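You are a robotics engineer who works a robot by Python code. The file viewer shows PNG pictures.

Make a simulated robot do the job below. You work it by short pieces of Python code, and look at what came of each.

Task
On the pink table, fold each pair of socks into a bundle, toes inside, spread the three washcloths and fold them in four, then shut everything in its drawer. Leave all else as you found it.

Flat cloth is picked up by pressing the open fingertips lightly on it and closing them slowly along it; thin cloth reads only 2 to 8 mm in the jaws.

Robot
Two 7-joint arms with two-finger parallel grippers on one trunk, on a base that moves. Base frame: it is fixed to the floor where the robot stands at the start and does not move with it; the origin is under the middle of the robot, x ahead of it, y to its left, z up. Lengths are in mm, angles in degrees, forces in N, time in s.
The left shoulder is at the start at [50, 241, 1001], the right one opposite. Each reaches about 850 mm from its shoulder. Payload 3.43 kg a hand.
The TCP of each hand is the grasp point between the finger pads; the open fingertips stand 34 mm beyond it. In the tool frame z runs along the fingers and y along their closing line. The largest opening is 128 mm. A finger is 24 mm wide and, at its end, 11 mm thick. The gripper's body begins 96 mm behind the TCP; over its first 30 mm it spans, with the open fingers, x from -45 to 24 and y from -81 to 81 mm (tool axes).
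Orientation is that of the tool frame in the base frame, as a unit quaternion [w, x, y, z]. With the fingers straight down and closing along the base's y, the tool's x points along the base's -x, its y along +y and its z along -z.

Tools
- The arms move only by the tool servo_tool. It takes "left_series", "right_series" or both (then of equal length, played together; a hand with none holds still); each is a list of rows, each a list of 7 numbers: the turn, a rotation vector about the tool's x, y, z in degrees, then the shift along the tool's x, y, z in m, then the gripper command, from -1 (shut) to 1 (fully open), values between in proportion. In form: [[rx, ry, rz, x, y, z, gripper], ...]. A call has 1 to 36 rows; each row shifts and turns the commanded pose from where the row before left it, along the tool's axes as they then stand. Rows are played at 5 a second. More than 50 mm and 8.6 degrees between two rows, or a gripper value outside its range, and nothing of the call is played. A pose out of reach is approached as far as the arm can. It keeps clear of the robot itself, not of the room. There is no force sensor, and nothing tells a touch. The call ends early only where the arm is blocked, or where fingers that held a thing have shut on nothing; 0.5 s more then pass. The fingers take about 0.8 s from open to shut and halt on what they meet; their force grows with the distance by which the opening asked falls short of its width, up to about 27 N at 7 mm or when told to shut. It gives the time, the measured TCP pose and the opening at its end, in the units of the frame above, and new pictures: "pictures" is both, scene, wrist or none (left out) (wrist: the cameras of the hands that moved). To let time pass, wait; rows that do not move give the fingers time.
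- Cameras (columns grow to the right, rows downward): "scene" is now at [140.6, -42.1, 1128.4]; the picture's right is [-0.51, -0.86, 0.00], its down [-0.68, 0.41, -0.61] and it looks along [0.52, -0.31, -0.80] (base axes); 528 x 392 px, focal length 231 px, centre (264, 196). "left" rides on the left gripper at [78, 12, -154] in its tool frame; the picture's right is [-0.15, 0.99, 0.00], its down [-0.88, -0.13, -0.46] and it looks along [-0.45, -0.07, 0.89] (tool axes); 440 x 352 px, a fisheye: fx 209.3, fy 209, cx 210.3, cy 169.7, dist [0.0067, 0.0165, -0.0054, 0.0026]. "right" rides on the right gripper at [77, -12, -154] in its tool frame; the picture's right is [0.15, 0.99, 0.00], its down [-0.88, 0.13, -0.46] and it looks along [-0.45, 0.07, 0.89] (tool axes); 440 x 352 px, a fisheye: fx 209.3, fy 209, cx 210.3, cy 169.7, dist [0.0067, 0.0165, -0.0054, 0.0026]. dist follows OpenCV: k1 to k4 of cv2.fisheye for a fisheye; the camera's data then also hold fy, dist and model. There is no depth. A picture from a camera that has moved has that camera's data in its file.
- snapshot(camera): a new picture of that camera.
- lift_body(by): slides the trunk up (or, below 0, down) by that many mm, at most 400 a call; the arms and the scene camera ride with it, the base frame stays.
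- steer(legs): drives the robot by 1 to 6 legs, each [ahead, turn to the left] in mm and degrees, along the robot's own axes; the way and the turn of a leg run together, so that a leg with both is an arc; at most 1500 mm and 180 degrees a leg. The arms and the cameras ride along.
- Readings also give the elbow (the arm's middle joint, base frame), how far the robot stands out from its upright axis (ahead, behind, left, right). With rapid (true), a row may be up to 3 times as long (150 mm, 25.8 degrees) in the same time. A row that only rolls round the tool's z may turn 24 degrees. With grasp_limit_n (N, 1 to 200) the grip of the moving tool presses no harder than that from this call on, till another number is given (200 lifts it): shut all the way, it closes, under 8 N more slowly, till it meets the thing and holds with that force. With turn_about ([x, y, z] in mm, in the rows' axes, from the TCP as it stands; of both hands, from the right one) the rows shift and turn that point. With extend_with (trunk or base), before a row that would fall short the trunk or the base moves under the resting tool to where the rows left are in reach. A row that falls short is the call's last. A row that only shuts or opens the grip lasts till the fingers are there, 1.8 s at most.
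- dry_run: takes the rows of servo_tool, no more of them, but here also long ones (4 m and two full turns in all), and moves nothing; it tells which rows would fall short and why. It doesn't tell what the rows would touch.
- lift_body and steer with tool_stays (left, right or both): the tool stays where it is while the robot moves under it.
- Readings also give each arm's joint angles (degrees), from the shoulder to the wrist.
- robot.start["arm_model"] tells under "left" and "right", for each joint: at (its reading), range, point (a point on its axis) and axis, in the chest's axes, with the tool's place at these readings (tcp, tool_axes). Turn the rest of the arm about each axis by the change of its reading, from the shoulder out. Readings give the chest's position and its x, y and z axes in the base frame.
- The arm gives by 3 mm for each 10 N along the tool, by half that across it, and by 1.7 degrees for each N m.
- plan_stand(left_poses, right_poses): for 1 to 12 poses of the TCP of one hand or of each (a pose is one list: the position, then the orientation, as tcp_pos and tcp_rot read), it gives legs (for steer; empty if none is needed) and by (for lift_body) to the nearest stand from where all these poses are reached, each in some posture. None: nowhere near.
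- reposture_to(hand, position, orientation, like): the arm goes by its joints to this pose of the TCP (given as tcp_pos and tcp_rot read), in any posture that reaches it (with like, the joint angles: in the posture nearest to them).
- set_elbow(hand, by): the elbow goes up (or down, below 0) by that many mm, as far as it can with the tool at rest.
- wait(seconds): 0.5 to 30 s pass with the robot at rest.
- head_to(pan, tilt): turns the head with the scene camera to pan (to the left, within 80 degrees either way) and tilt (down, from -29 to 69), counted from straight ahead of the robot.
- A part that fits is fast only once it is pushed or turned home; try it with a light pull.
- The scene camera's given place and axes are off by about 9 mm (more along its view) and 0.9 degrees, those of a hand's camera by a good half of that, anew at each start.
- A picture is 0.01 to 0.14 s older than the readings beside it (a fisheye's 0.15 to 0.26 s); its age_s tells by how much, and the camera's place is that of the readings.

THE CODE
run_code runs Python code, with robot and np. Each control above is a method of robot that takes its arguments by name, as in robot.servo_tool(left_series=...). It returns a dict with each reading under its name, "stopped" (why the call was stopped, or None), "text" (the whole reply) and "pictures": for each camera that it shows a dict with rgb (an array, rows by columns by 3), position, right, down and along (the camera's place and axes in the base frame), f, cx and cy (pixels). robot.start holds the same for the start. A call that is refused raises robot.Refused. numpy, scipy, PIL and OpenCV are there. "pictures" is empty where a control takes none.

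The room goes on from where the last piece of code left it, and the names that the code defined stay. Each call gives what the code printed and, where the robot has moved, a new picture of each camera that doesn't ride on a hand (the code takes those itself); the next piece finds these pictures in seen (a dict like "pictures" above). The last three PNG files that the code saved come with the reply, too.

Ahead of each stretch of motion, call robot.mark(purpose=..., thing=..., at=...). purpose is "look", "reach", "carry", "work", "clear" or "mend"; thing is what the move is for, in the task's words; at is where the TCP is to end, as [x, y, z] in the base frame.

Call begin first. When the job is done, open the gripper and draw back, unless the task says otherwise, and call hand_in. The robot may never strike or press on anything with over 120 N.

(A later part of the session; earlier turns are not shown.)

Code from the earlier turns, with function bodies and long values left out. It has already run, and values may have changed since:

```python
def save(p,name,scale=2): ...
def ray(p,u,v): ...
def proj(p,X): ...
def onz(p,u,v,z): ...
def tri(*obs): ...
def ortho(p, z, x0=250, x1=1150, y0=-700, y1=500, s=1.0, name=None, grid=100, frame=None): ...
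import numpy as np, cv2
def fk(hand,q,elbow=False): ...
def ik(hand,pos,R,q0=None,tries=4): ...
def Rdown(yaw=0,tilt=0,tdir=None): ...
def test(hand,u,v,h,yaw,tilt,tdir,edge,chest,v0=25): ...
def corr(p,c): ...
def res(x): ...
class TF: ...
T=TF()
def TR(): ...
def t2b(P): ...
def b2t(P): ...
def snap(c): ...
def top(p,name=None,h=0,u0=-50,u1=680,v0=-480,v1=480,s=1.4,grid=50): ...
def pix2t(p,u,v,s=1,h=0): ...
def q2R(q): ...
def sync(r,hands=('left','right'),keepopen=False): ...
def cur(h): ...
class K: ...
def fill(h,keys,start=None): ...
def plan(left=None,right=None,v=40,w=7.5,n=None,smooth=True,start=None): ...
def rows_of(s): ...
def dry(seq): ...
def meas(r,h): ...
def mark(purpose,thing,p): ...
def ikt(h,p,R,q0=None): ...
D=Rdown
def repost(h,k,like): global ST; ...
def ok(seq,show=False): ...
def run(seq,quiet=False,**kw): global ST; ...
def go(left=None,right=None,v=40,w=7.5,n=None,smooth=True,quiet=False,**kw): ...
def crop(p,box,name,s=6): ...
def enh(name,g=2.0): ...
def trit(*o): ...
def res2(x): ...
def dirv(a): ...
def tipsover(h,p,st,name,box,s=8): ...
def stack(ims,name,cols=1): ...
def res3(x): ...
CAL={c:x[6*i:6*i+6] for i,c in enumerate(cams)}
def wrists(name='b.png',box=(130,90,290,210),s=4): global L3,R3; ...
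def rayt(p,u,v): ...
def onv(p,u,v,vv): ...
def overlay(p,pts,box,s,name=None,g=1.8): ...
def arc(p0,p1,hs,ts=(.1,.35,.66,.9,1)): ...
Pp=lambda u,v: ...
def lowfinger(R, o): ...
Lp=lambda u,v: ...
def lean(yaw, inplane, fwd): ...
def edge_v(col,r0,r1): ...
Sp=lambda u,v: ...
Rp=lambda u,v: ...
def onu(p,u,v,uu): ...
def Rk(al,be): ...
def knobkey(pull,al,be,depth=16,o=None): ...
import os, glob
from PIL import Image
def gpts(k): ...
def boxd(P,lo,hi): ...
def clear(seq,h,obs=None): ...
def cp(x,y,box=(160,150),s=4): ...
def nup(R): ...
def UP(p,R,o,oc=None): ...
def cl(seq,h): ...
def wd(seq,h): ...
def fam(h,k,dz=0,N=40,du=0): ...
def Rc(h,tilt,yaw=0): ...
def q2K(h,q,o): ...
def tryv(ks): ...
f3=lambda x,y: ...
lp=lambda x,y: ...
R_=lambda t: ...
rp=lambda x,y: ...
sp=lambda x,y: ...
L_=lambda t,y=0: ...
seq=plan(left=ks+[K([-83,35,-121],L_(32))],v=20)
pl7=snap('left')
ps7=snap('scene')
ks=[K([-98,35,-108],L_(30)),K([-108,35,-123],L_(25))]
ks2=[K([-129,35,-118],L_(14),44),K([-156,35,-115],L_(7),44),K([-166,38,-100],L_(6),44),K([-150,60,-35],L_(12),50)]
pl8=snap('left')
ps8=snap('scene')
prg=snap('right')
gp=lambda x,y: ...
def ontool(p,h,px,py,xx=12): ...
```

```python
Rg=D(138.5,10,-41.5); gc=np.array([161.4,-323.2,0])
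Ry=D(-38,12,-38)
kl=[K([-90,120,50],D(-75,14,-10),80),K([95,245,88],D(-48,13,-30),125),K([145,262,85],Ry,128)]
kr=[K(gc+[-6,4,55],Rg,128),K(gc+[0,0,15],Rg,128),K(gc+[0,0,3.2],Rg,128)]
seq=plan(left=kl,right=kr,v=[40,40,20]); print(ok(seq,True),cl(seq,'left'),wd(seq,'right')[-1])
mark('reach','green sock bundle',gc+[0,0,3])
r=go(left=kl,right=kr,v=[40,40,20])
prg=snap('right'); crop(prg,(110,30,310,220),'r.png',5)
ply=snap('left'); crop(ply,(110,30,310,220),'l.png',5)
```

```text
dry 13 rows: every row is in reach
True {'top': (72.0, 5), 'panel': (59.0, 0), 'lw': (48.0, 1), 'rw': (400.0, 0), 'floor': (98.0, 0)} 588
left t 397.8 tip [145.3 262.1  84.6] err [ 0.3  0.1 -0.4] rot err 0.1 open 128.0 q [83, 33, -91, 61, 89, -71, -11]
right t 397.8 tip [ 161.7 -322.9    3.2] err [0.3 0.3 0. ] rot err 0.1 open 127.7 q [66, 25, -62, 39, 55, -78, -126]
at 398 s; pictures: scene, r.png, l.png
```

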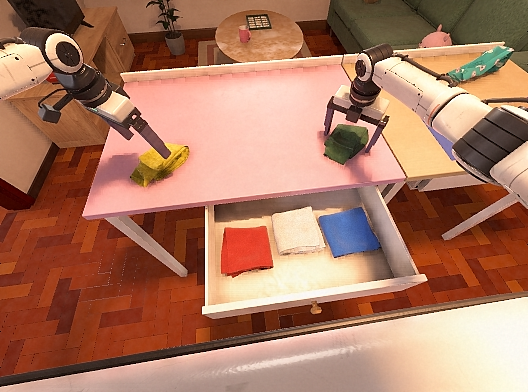

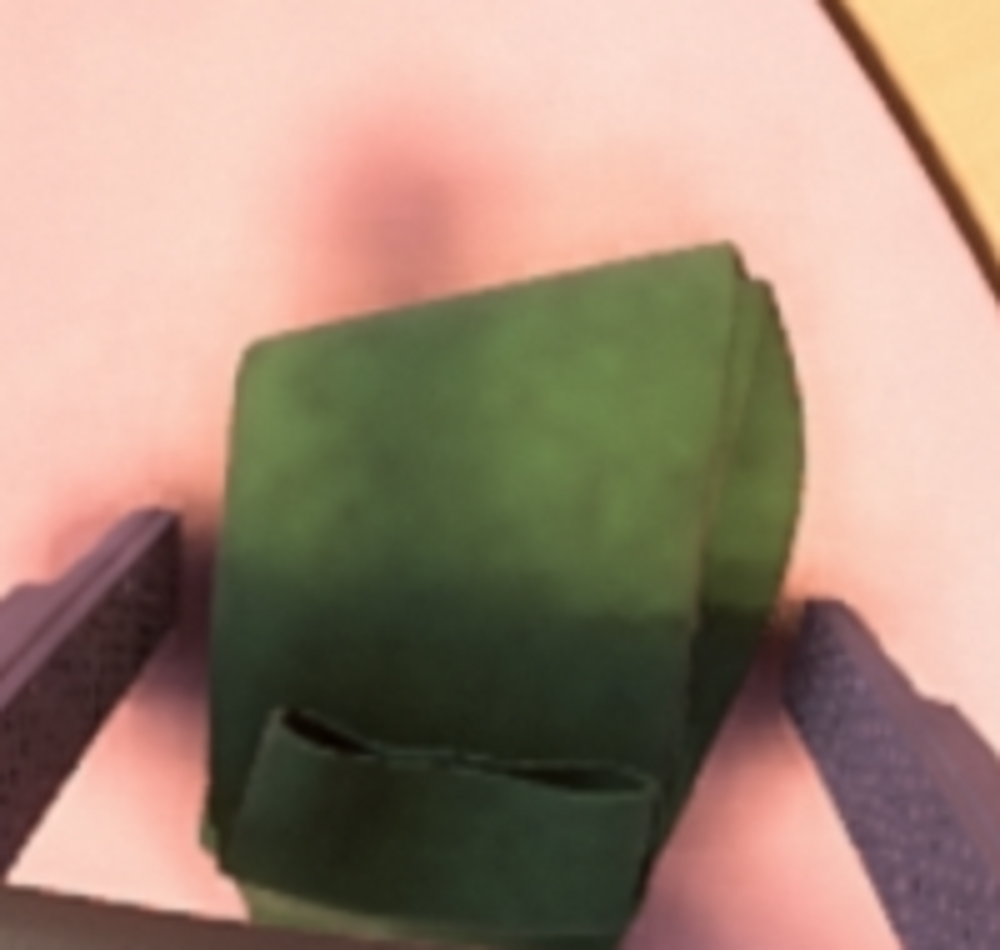

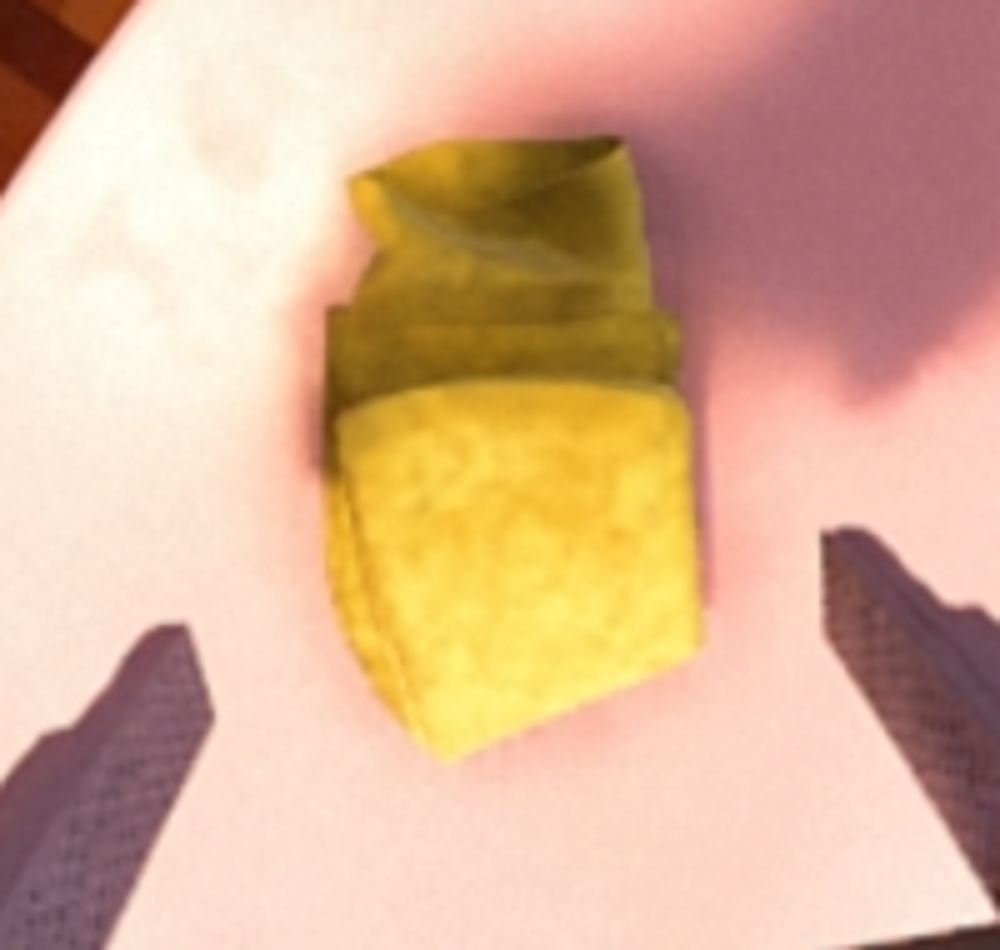

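```python
r=go(right=[K(gc+[0,0,2.8],Rg,100),K(gc+[0,0,2.6],Rg,62)],n=[2,4],smooth=False)
prg=snap('right'); crop(prg,(110,30,310,220),'r.png',5)
ps9=snap('scene'); crop(ps9,(305,95,400,175),'s.png',10)
```

```text
right t 400.6 tip [ 162.4 -322.8    3.2] err [1.  0.4 0.6] rot err 0.2 open 62.0 q [66, 25, -62, 39, 55, -78, -126]
at 401 s; pictures: scene, r.png, s.png
```

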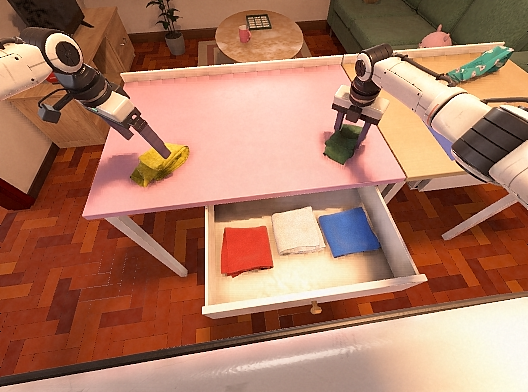

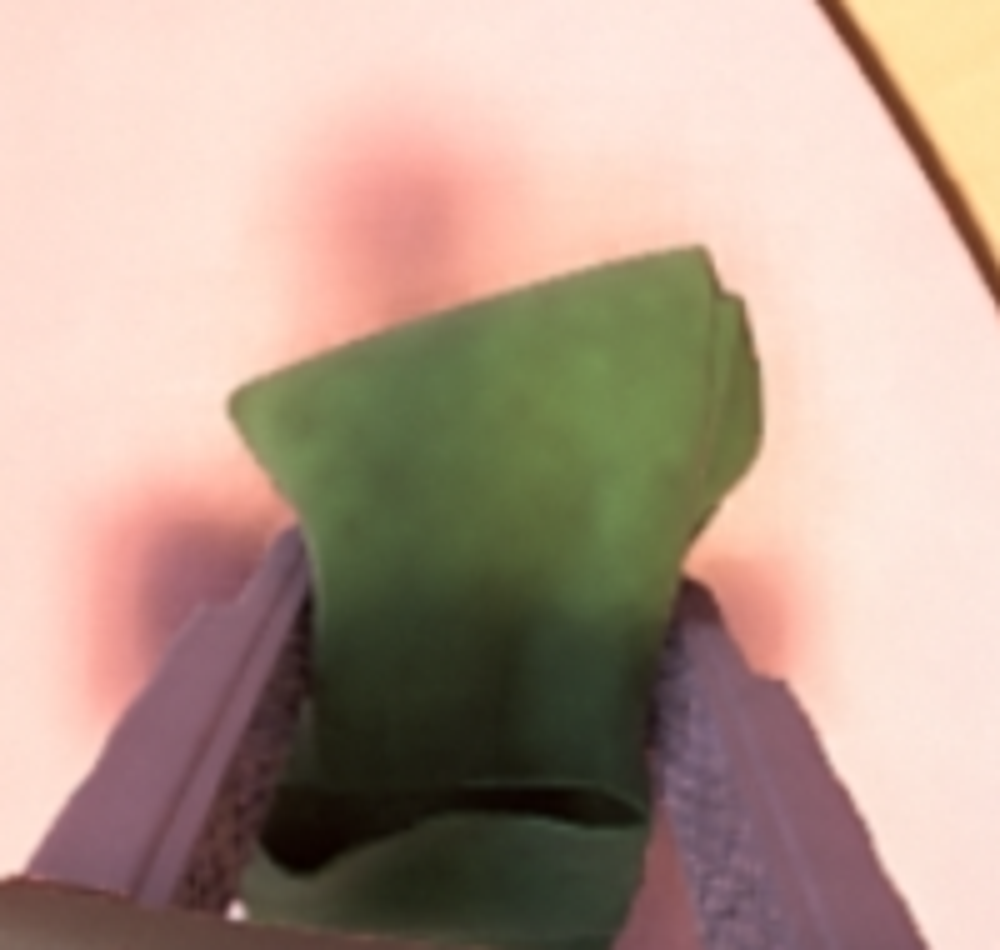

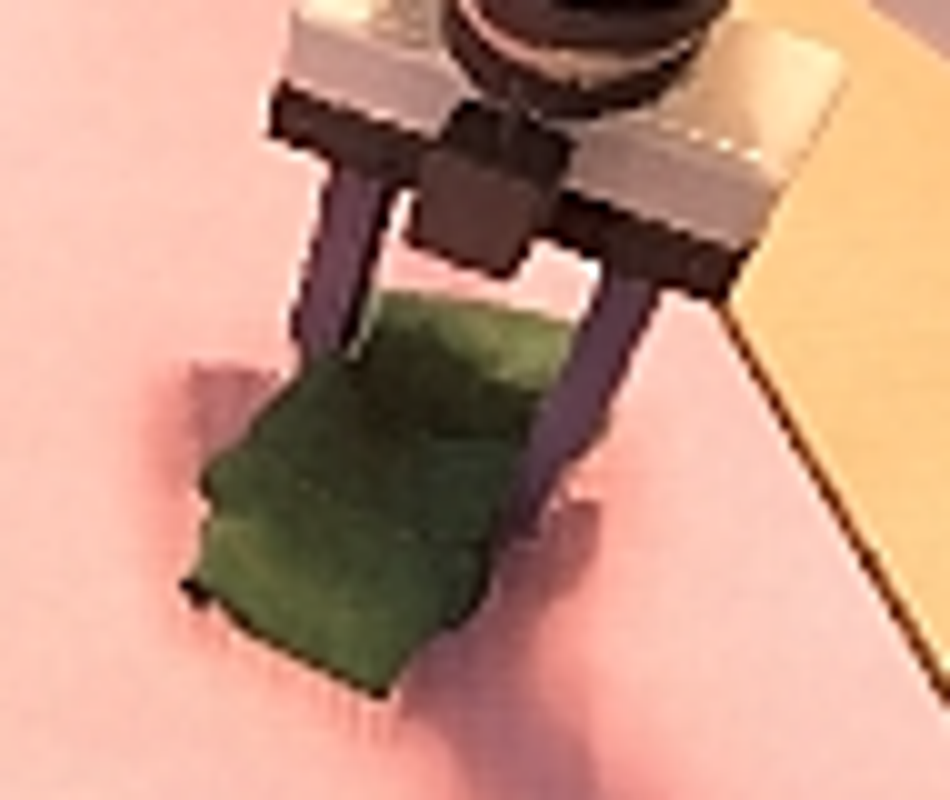

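```python
r=go(right=[K(gc+[0,0,2.9],Rg,45)],n=[2],smooth=False)
mark('carry','green sock bundle',[-203,-295,-133])
r=go(right=[K(gc+[-3,2,18],Rg,45),K(gc+[-14,4,48],Rg,45)],v=15)
prg=snap('right'); crop(prg,(110,30,310,220),'r.png',5)
ps9=snap('scene'); crop(ps9,(305,95,400,175),'s.png',10)
```

```text
right t 405.1 tip [ 162.3 -322.9    3.2] err [0.9 0.3 0.3] rot err 0.2 open 43.1 q [66, 25, -62, 39, 55, -78, -126]
right t 407.5 tip [ 148.2 -319.3   47.2] err [ 0.8 -0.1 -0.8] rot err 0.4 open 42.2 q [66, 30, -61, 52, 55, -86, -121]
at 408 s; pictures: scene, r.png, s.png
```

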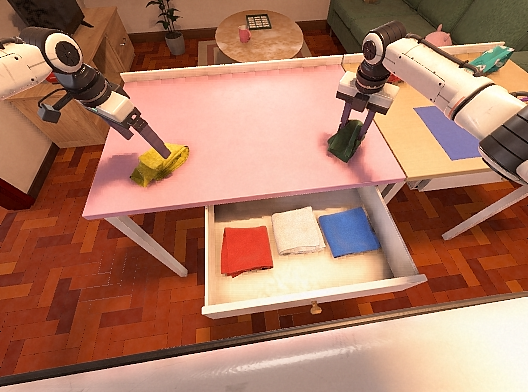

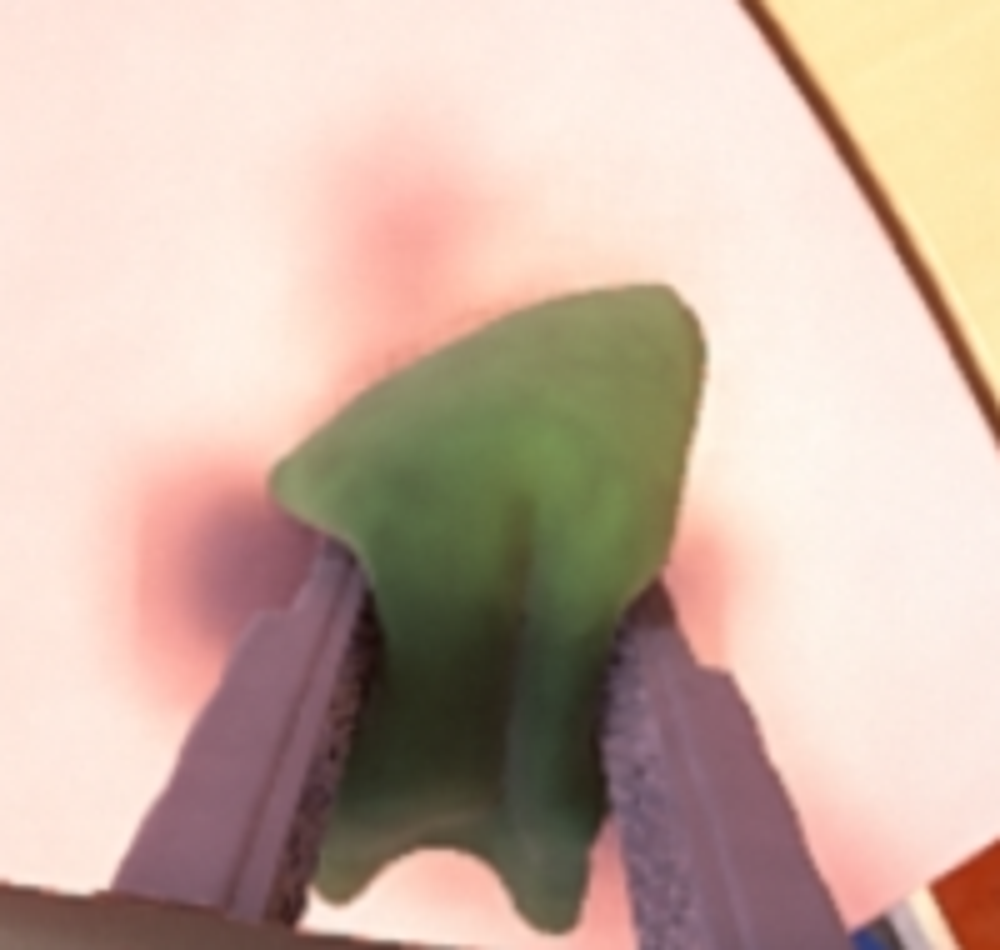

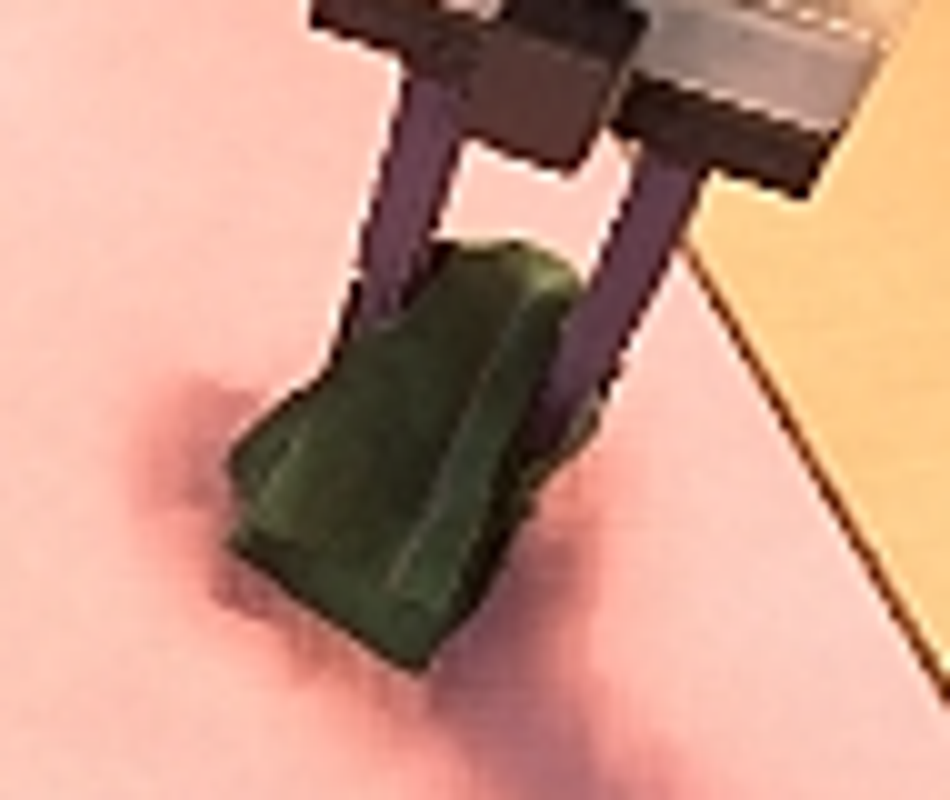

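```python
ply2=snap('left'); save(ply2,'l.png',3)
a=ps9['rgb'][105:175,315:385].astype(float)/255
Image.fromarray((np.clip(a*1.8,0,1)**0.6*255).astype(np.uint8)).resize((980,980),Image.BICUBIC).save('s.png')
print([pix2t(prg,*gp(x,y),1,hh).round().tolist() for x,y,hh in ((680,290,5),(680,290,30),(680,290,50),(272,480,30),(272,480,60))])
```

```text
[[179.0, -392.0, 5.0], [180.0, -387.0, 30.0], [181.0, -383.0, 50.0], [194.0, -293.0, 30.0], [193.0, -300.0, 60.0]]
at 408 s; pictures: l.png, s.png
```

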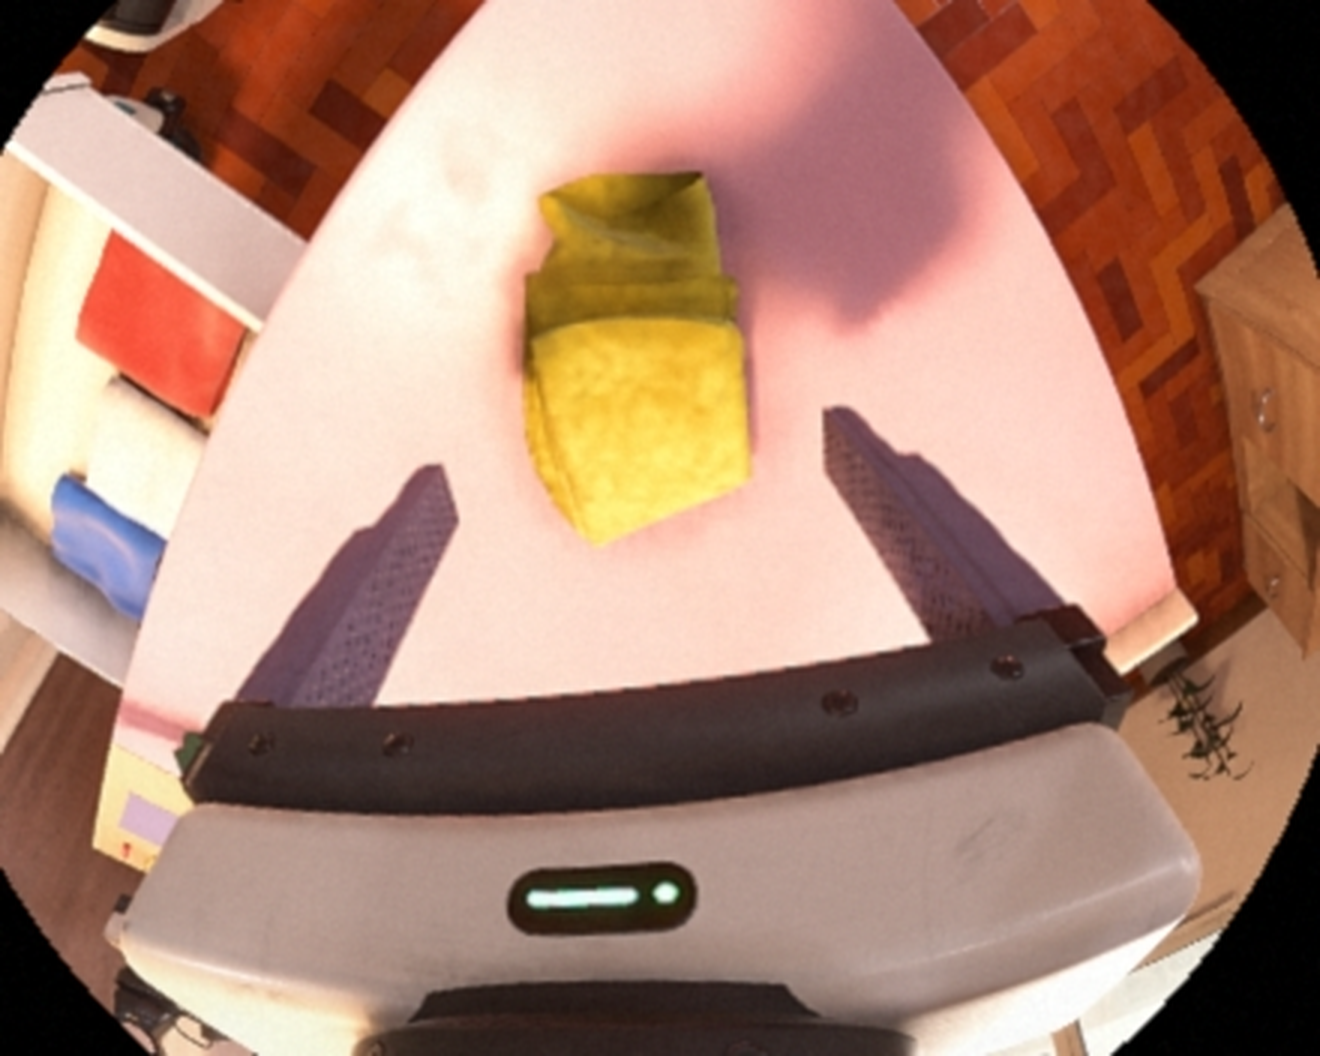

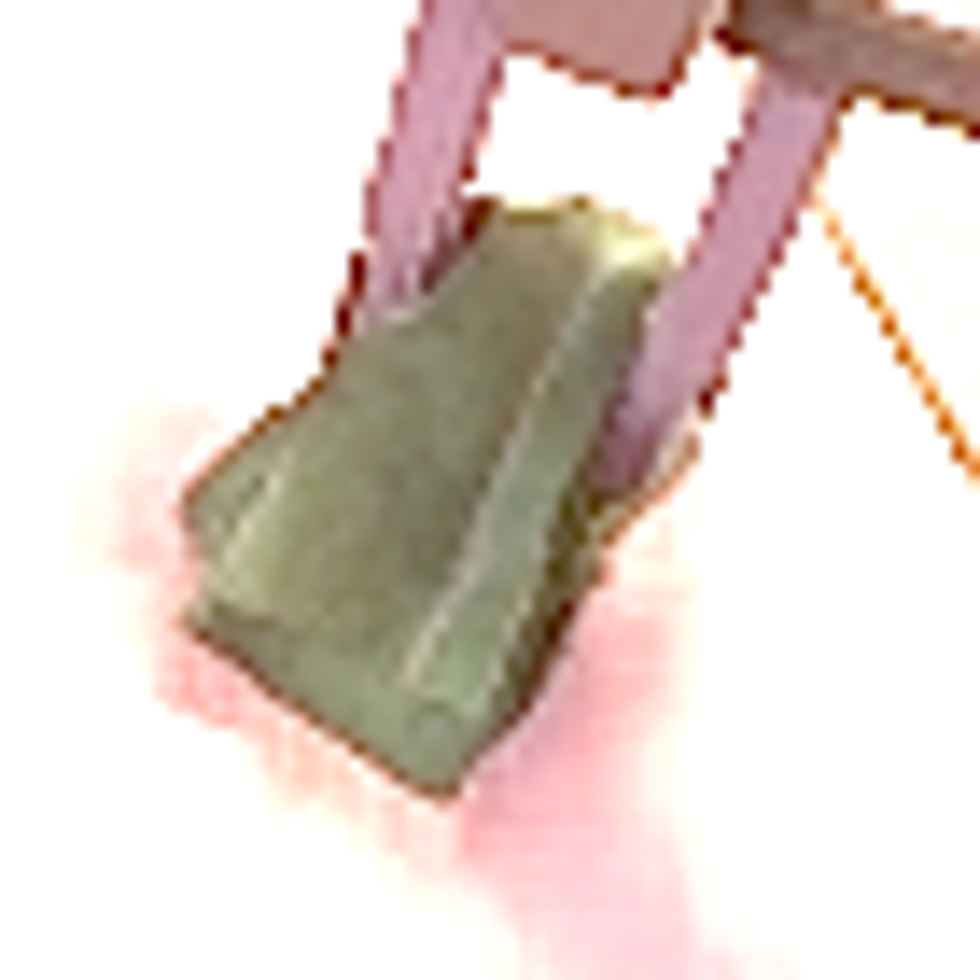

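```python
Rg2=D(90,10,-90)
r=go(right=[K([100,-316,78],D(128,10,-52),45),K([-40,-305,70],D(100,10,-80),45),K([-110,-298,35],Rg2,45)],v=28)
prg=snap('right'); crop(prg,(110,30,310,220),'r.png',5)
ps9=snap('scene'); crop(ps9,(325,160,425,260),'s.png',10)
ply2=snap('left'); crop(ply2,(0,140,90,260),'l.png',8)
```

```text
right t 411.0 tip [-109.7 -297.5   34.5] err [ 0.3  0.5 -0.5] rot err 0.3 open 45.3 q [39, 58, -54, 118, 57, -101, -39]
at 411 s; pictures: scene, r.png, s.png, l.png
```

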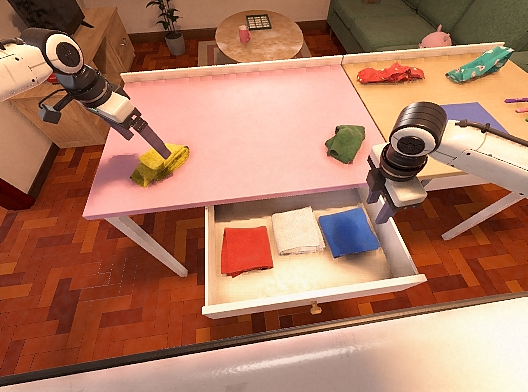

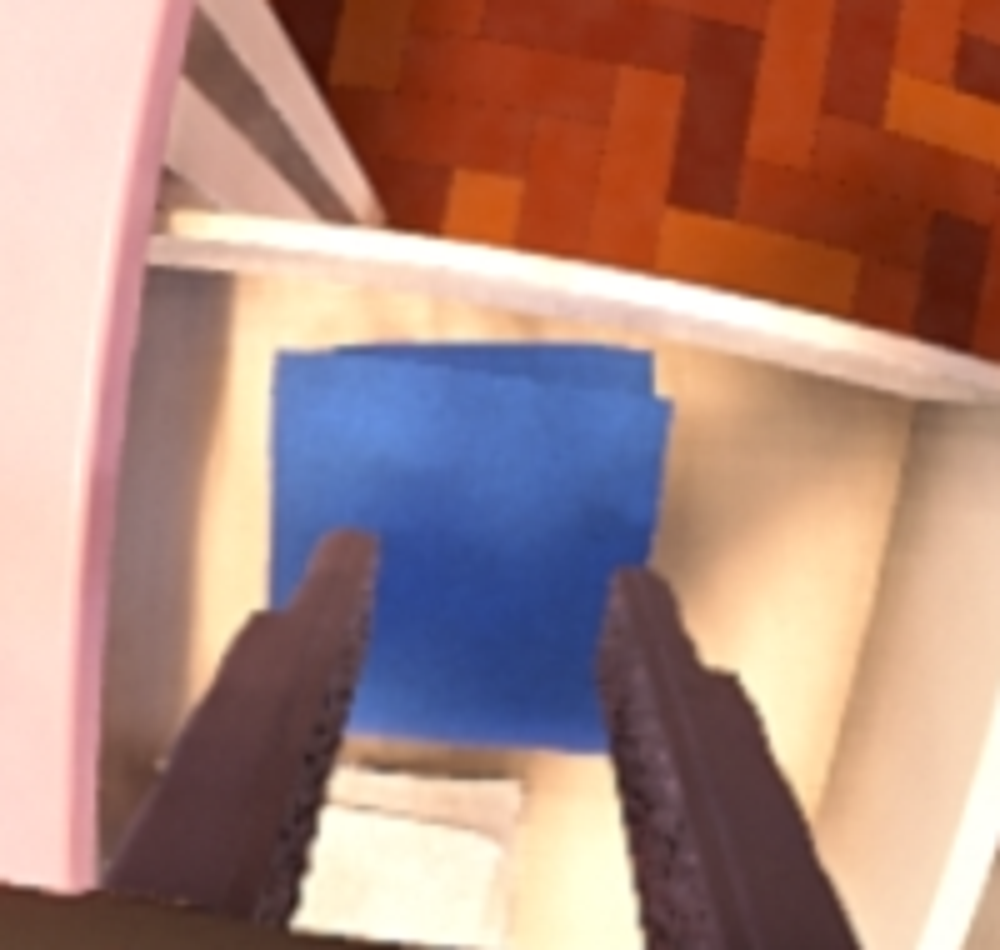

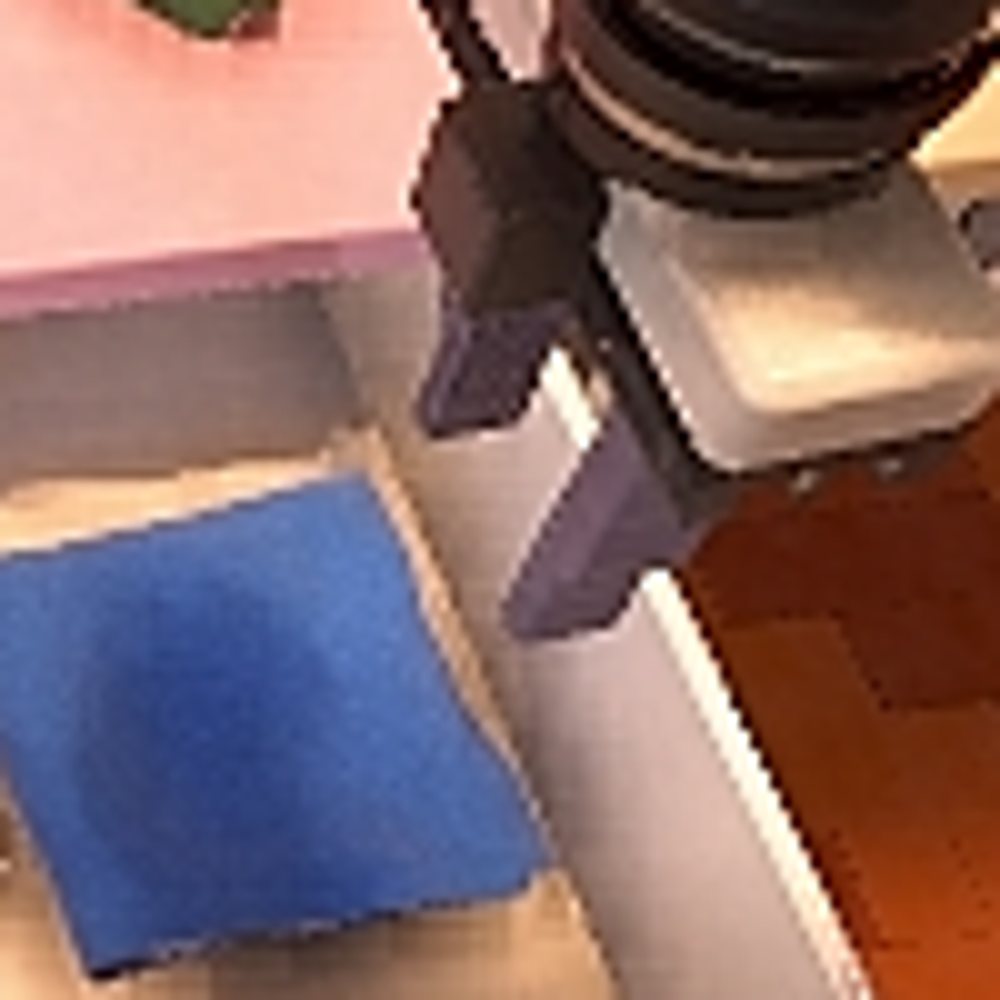

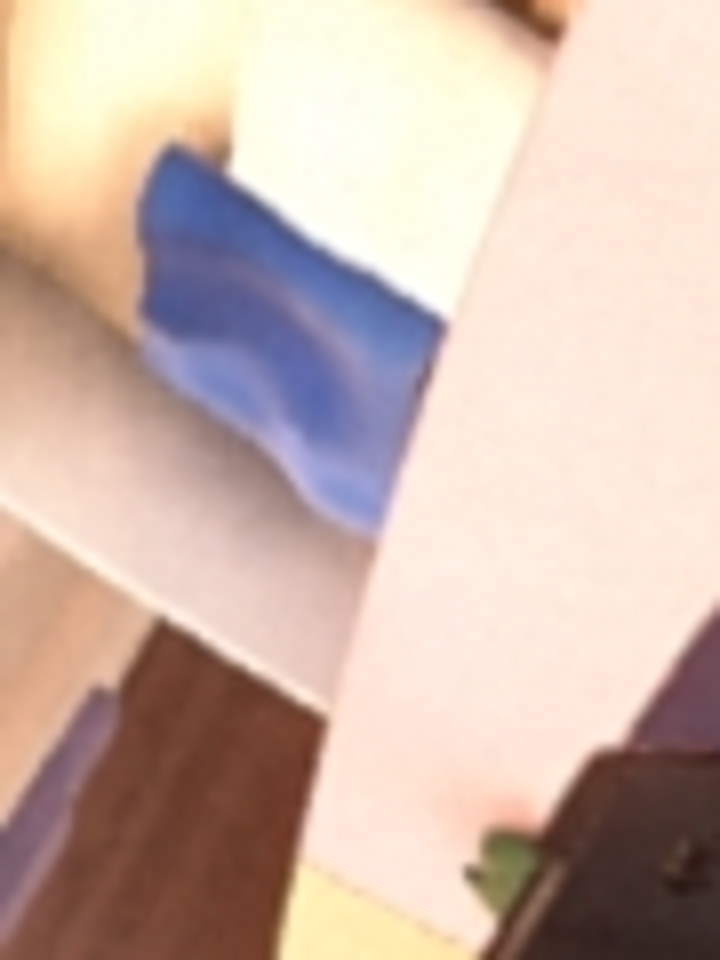

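```python
crop(ps9,(310,110,385,175),'g2.png',13)
top(ps9,'t.png',h=15,u0=0,u1=300,v0=-450,v1=-170,s=3.4,grid=25)
prg=snap('right'); save(prg,'r.png',3)
```

```text
at 411 s; pictures: g2.png, t.png, r.png
```

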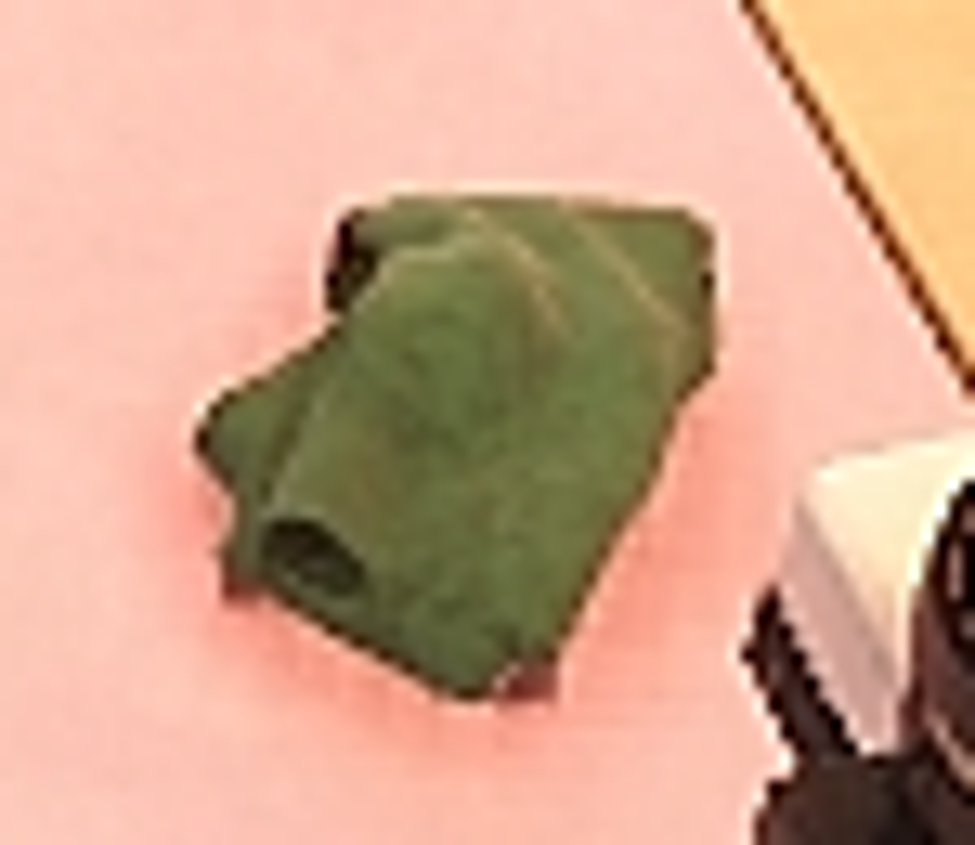

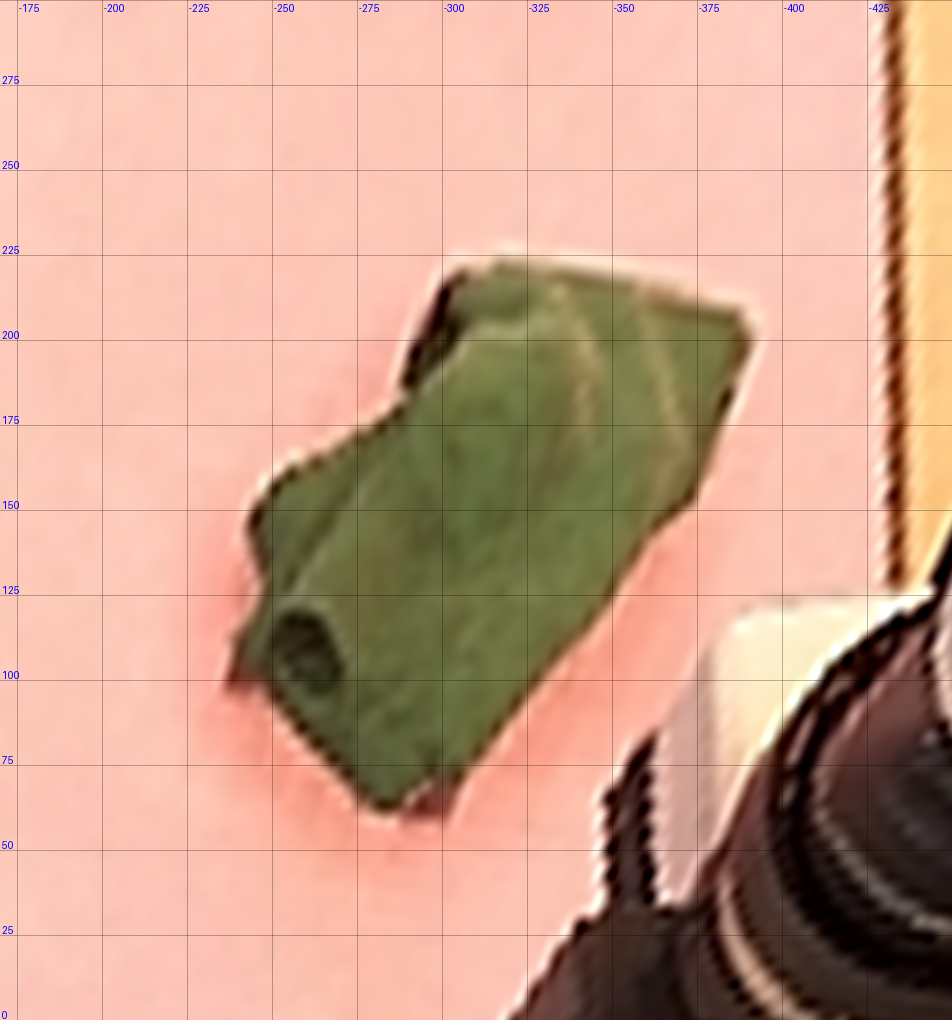

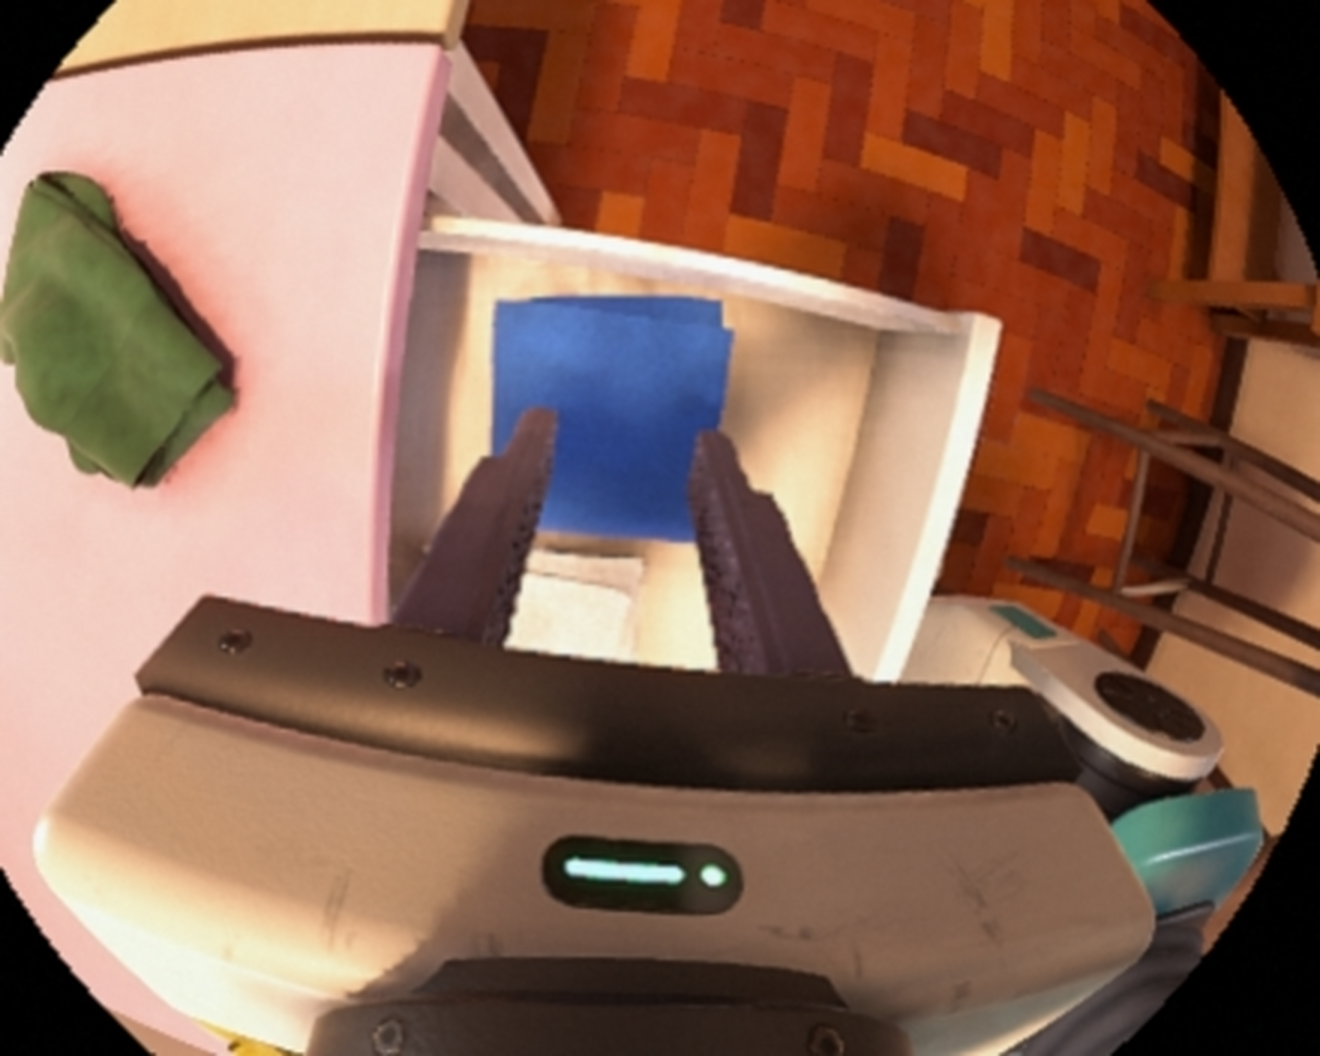

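```python
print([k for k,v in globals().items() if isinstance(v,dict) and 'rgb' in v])
p0=corr(robot.start['pictures']['scene'],CAL['scene']) if 'scene' in robot.start['pictures'] else None
top(p0,'t.png',h=3,u0=-30,u1=640,v0=-480,v1=480,s=1.5)
print(sorted(glob.glob('*.png'),key=os.path.getmtime)[:60])
```

```text
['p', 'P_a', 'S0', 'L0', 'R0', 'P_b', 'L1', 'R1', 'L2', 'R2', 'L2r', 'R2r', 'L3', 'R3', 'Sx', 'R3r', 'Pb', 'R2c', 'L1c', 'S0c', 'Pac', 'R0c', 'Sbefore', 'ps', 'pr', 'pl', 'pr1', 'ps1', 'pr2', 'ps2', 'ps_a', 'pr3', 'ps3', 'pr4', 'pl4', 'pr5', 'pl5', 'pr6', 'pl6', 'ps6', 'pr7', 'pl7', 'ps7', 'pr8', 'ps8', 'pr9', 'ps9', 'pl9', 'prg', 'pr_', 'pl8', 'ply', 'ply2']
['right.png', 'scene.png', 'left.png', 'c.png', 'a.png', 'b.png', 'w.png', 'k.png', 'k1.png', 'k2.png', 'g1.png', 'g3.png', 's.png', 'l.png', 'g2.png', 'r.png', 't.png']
at 411 s; pictures: t.png
```

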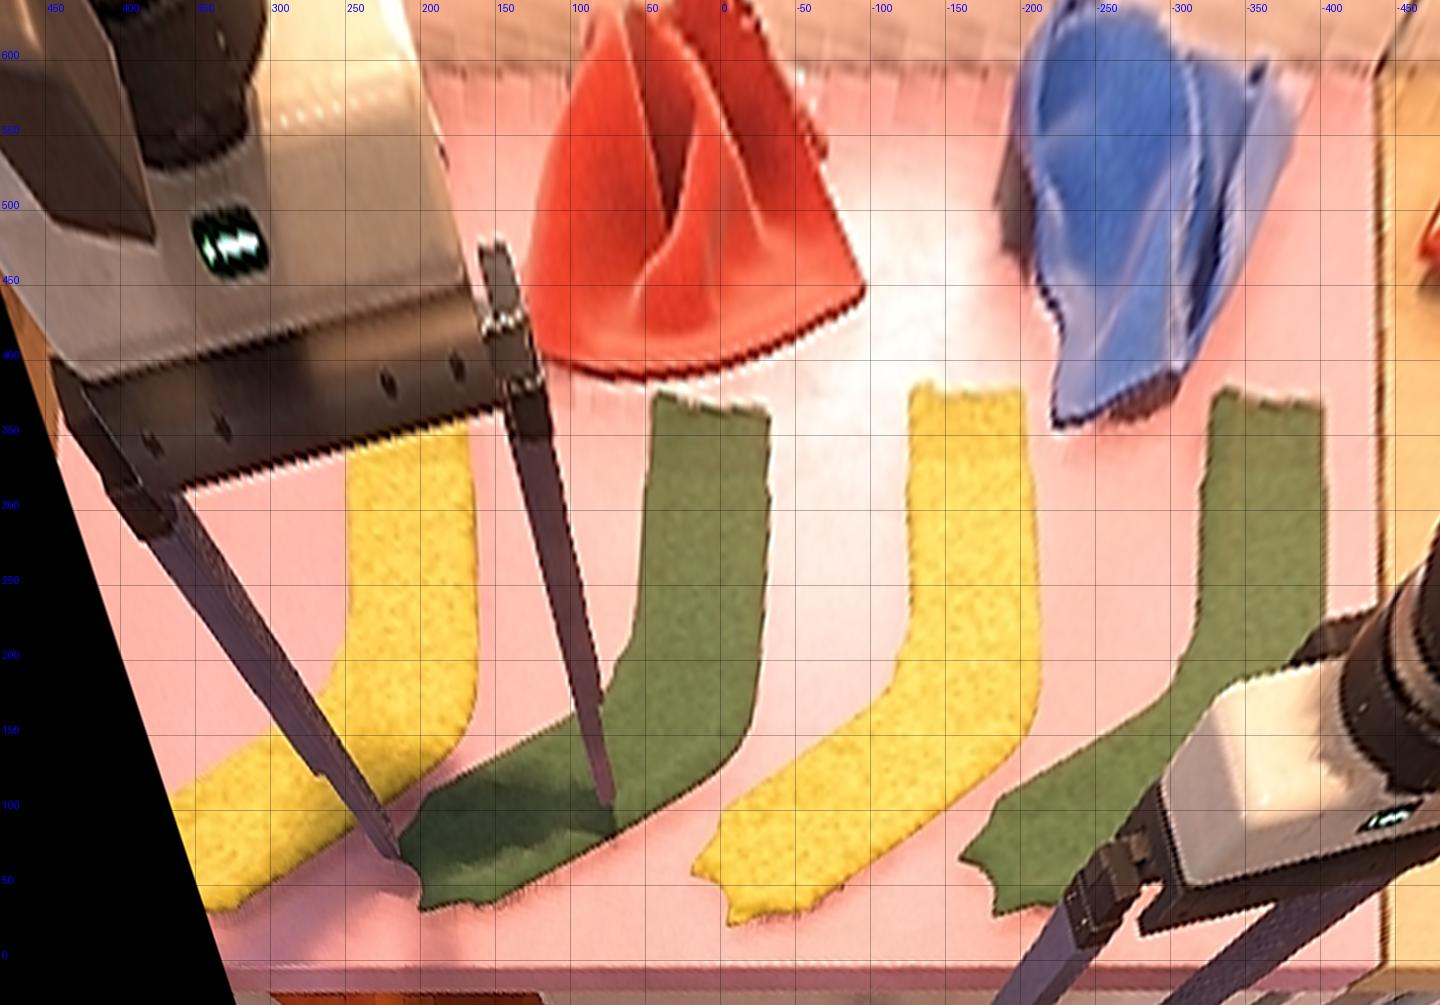

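```python
Rs=Rc('right',30,-43); ga=dirv(-43); gc=np.array([151.6,-313.8,0])
print(ga)
ga=np.r_[ga[:2],0]
ks=[K([10,-298,62],D(70,20,-55),15),K(gc+0*ga+[0,0,62],Rs,0)]
ks2=[K(gc+9.5*ga+[0,0,25],Rs,0),K([33,-290,25],Rc('right',36,0),0),UP([-40,-290,70],Rc('right',52,0),100),UP([25,-290,40],Rc('right',70,0),95)]
print(ok(plan(right=ks+ks2),True))
mark('mend','green sock bundle',gc+[0,0,25])
r=go(right=ks)
prg=snap('right'); crop(prg,(110,30,310,220),'r.png',5)
```

```text
[ 0.7313537  -0.68199836]
dry 22 rows: every row is in reach
True
right t 413.2 tip [ 152.  -313.4   61.5] err [ 0.4  0.4 -0.5] rot err 0.4 open 0.0 q [55, 32, -54, 76, 28, -88, -15]
at 413 s; pictures: scene, r.png
```

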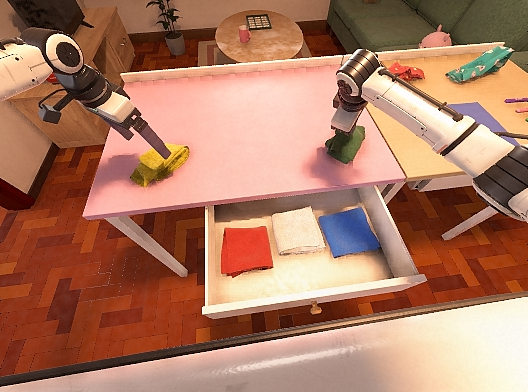

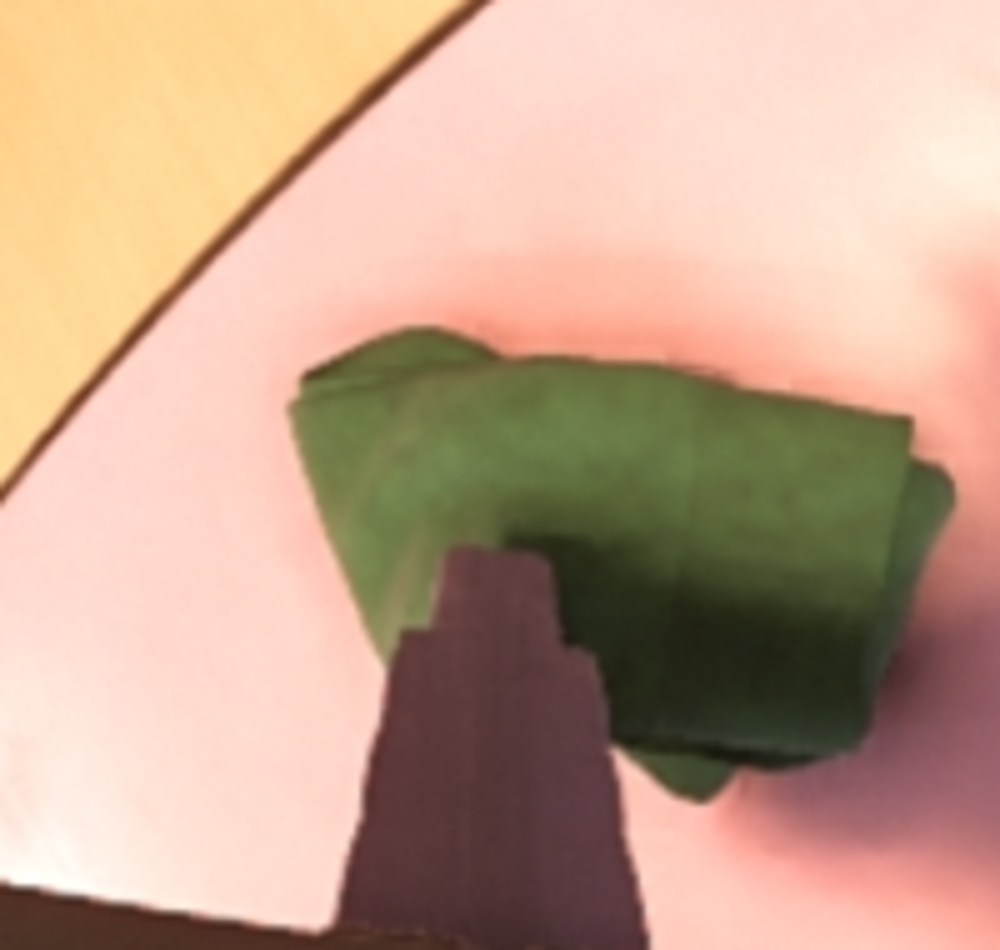

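```python
gq=lambda x,y:(110+x/5-.5,30+y/5-.5); sq=lambda x,y:(310+x/13-.5,110+y/13-.5)
an=lambda P:(round(P[0]*.731-P[1]*.682),round(P[0]*.682+P[1]*.731),round(P[2]))
for nm,a,b in (('nearfold L',(705,800),(198,432)),('outer cuff R',(910,418),(480,690)),('inner cuff R',(950,490),(465,700)),('far R',(292,405),(705,215)),('outer cuff L',(858,748),(262,545))):
    t_=trit((prg,*gq(*a)),(ps9,*sq(*b))); print(nm,t_,an(t_[0]))
for nm,(x,y),hh in (('heel',(425,327),4),('nearfold R?',(730,380),5),('flap R mid',(600,358),25),('flap L',(650,742),25)):
    P=pix2t(prg,*gp(x,y),1,hh); print(nm,P,an(P))
```

```text
nearfold L (array([ 159., -247.,    9.]), [0.2, 0.2]) (285, -72, 9)
outer cuff R (array([  79., -302.,   -8.]), [6.6, 6.6]) (264, -167, -8)
inner cuff R (array([  73., -289.,    2.]), [1.0, 1.0]) (250, -161, 2)
far R (array([ 207., -389.,   17.]), [0.7, 0.7]) (417, -143, 17)
outer cuff L (array([ 114., -248.,   17.]), [0.0, 0.0]) (252, -104, 17)
heel [ 167.4 -385.7    4. ] (385, -168, 4)
nearfold R? [ 104.3 -332.6    5. ] (303, -172, 5)
flap R mid [ 121.2 -348.9   25. ] (327, -172, 25)
flap L [ 155.9 -268.    25. ] (297, -90, 25)
at 413 s; pictures: none, as the robot has not moved
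```

```python
gc=np.array([154.6,-317.9,0])+9.5*ga
for hh in (29,24.5,20.5):
    r=go(right=[K(gc+[0,0,hh],Rs,0)],v=14)
    e=meas(r,'right')-cur('right').p
    if e[2]>0.5: break
prg=snap('right'); crop(prg,(110,30,310,220),'r.png',5)
```

```text
right t 414.3 tip [ 162.4 -323.7   27.9] err [ 0.8  0.7 -1.1] rot err 0.3 open 0.0 q [53, 30, -55, 69, 27, -82, -16]
right t 414.9 tip [ 162.1 -323.9   24.2] err [ 0.6  0.5 -0.3] rot err 0.3 open 0.0 q [53, 30, -55, 69, 27, -82, -16]
right t 415.6 tip [ 162.3 -323.8   21. ] err [0.7 0.6 0.5] rot err 0.4 open 0.0 q [53, 30, -55, 68, 27, -81, -16]
at 416 s; pictures: scene, r.png
```

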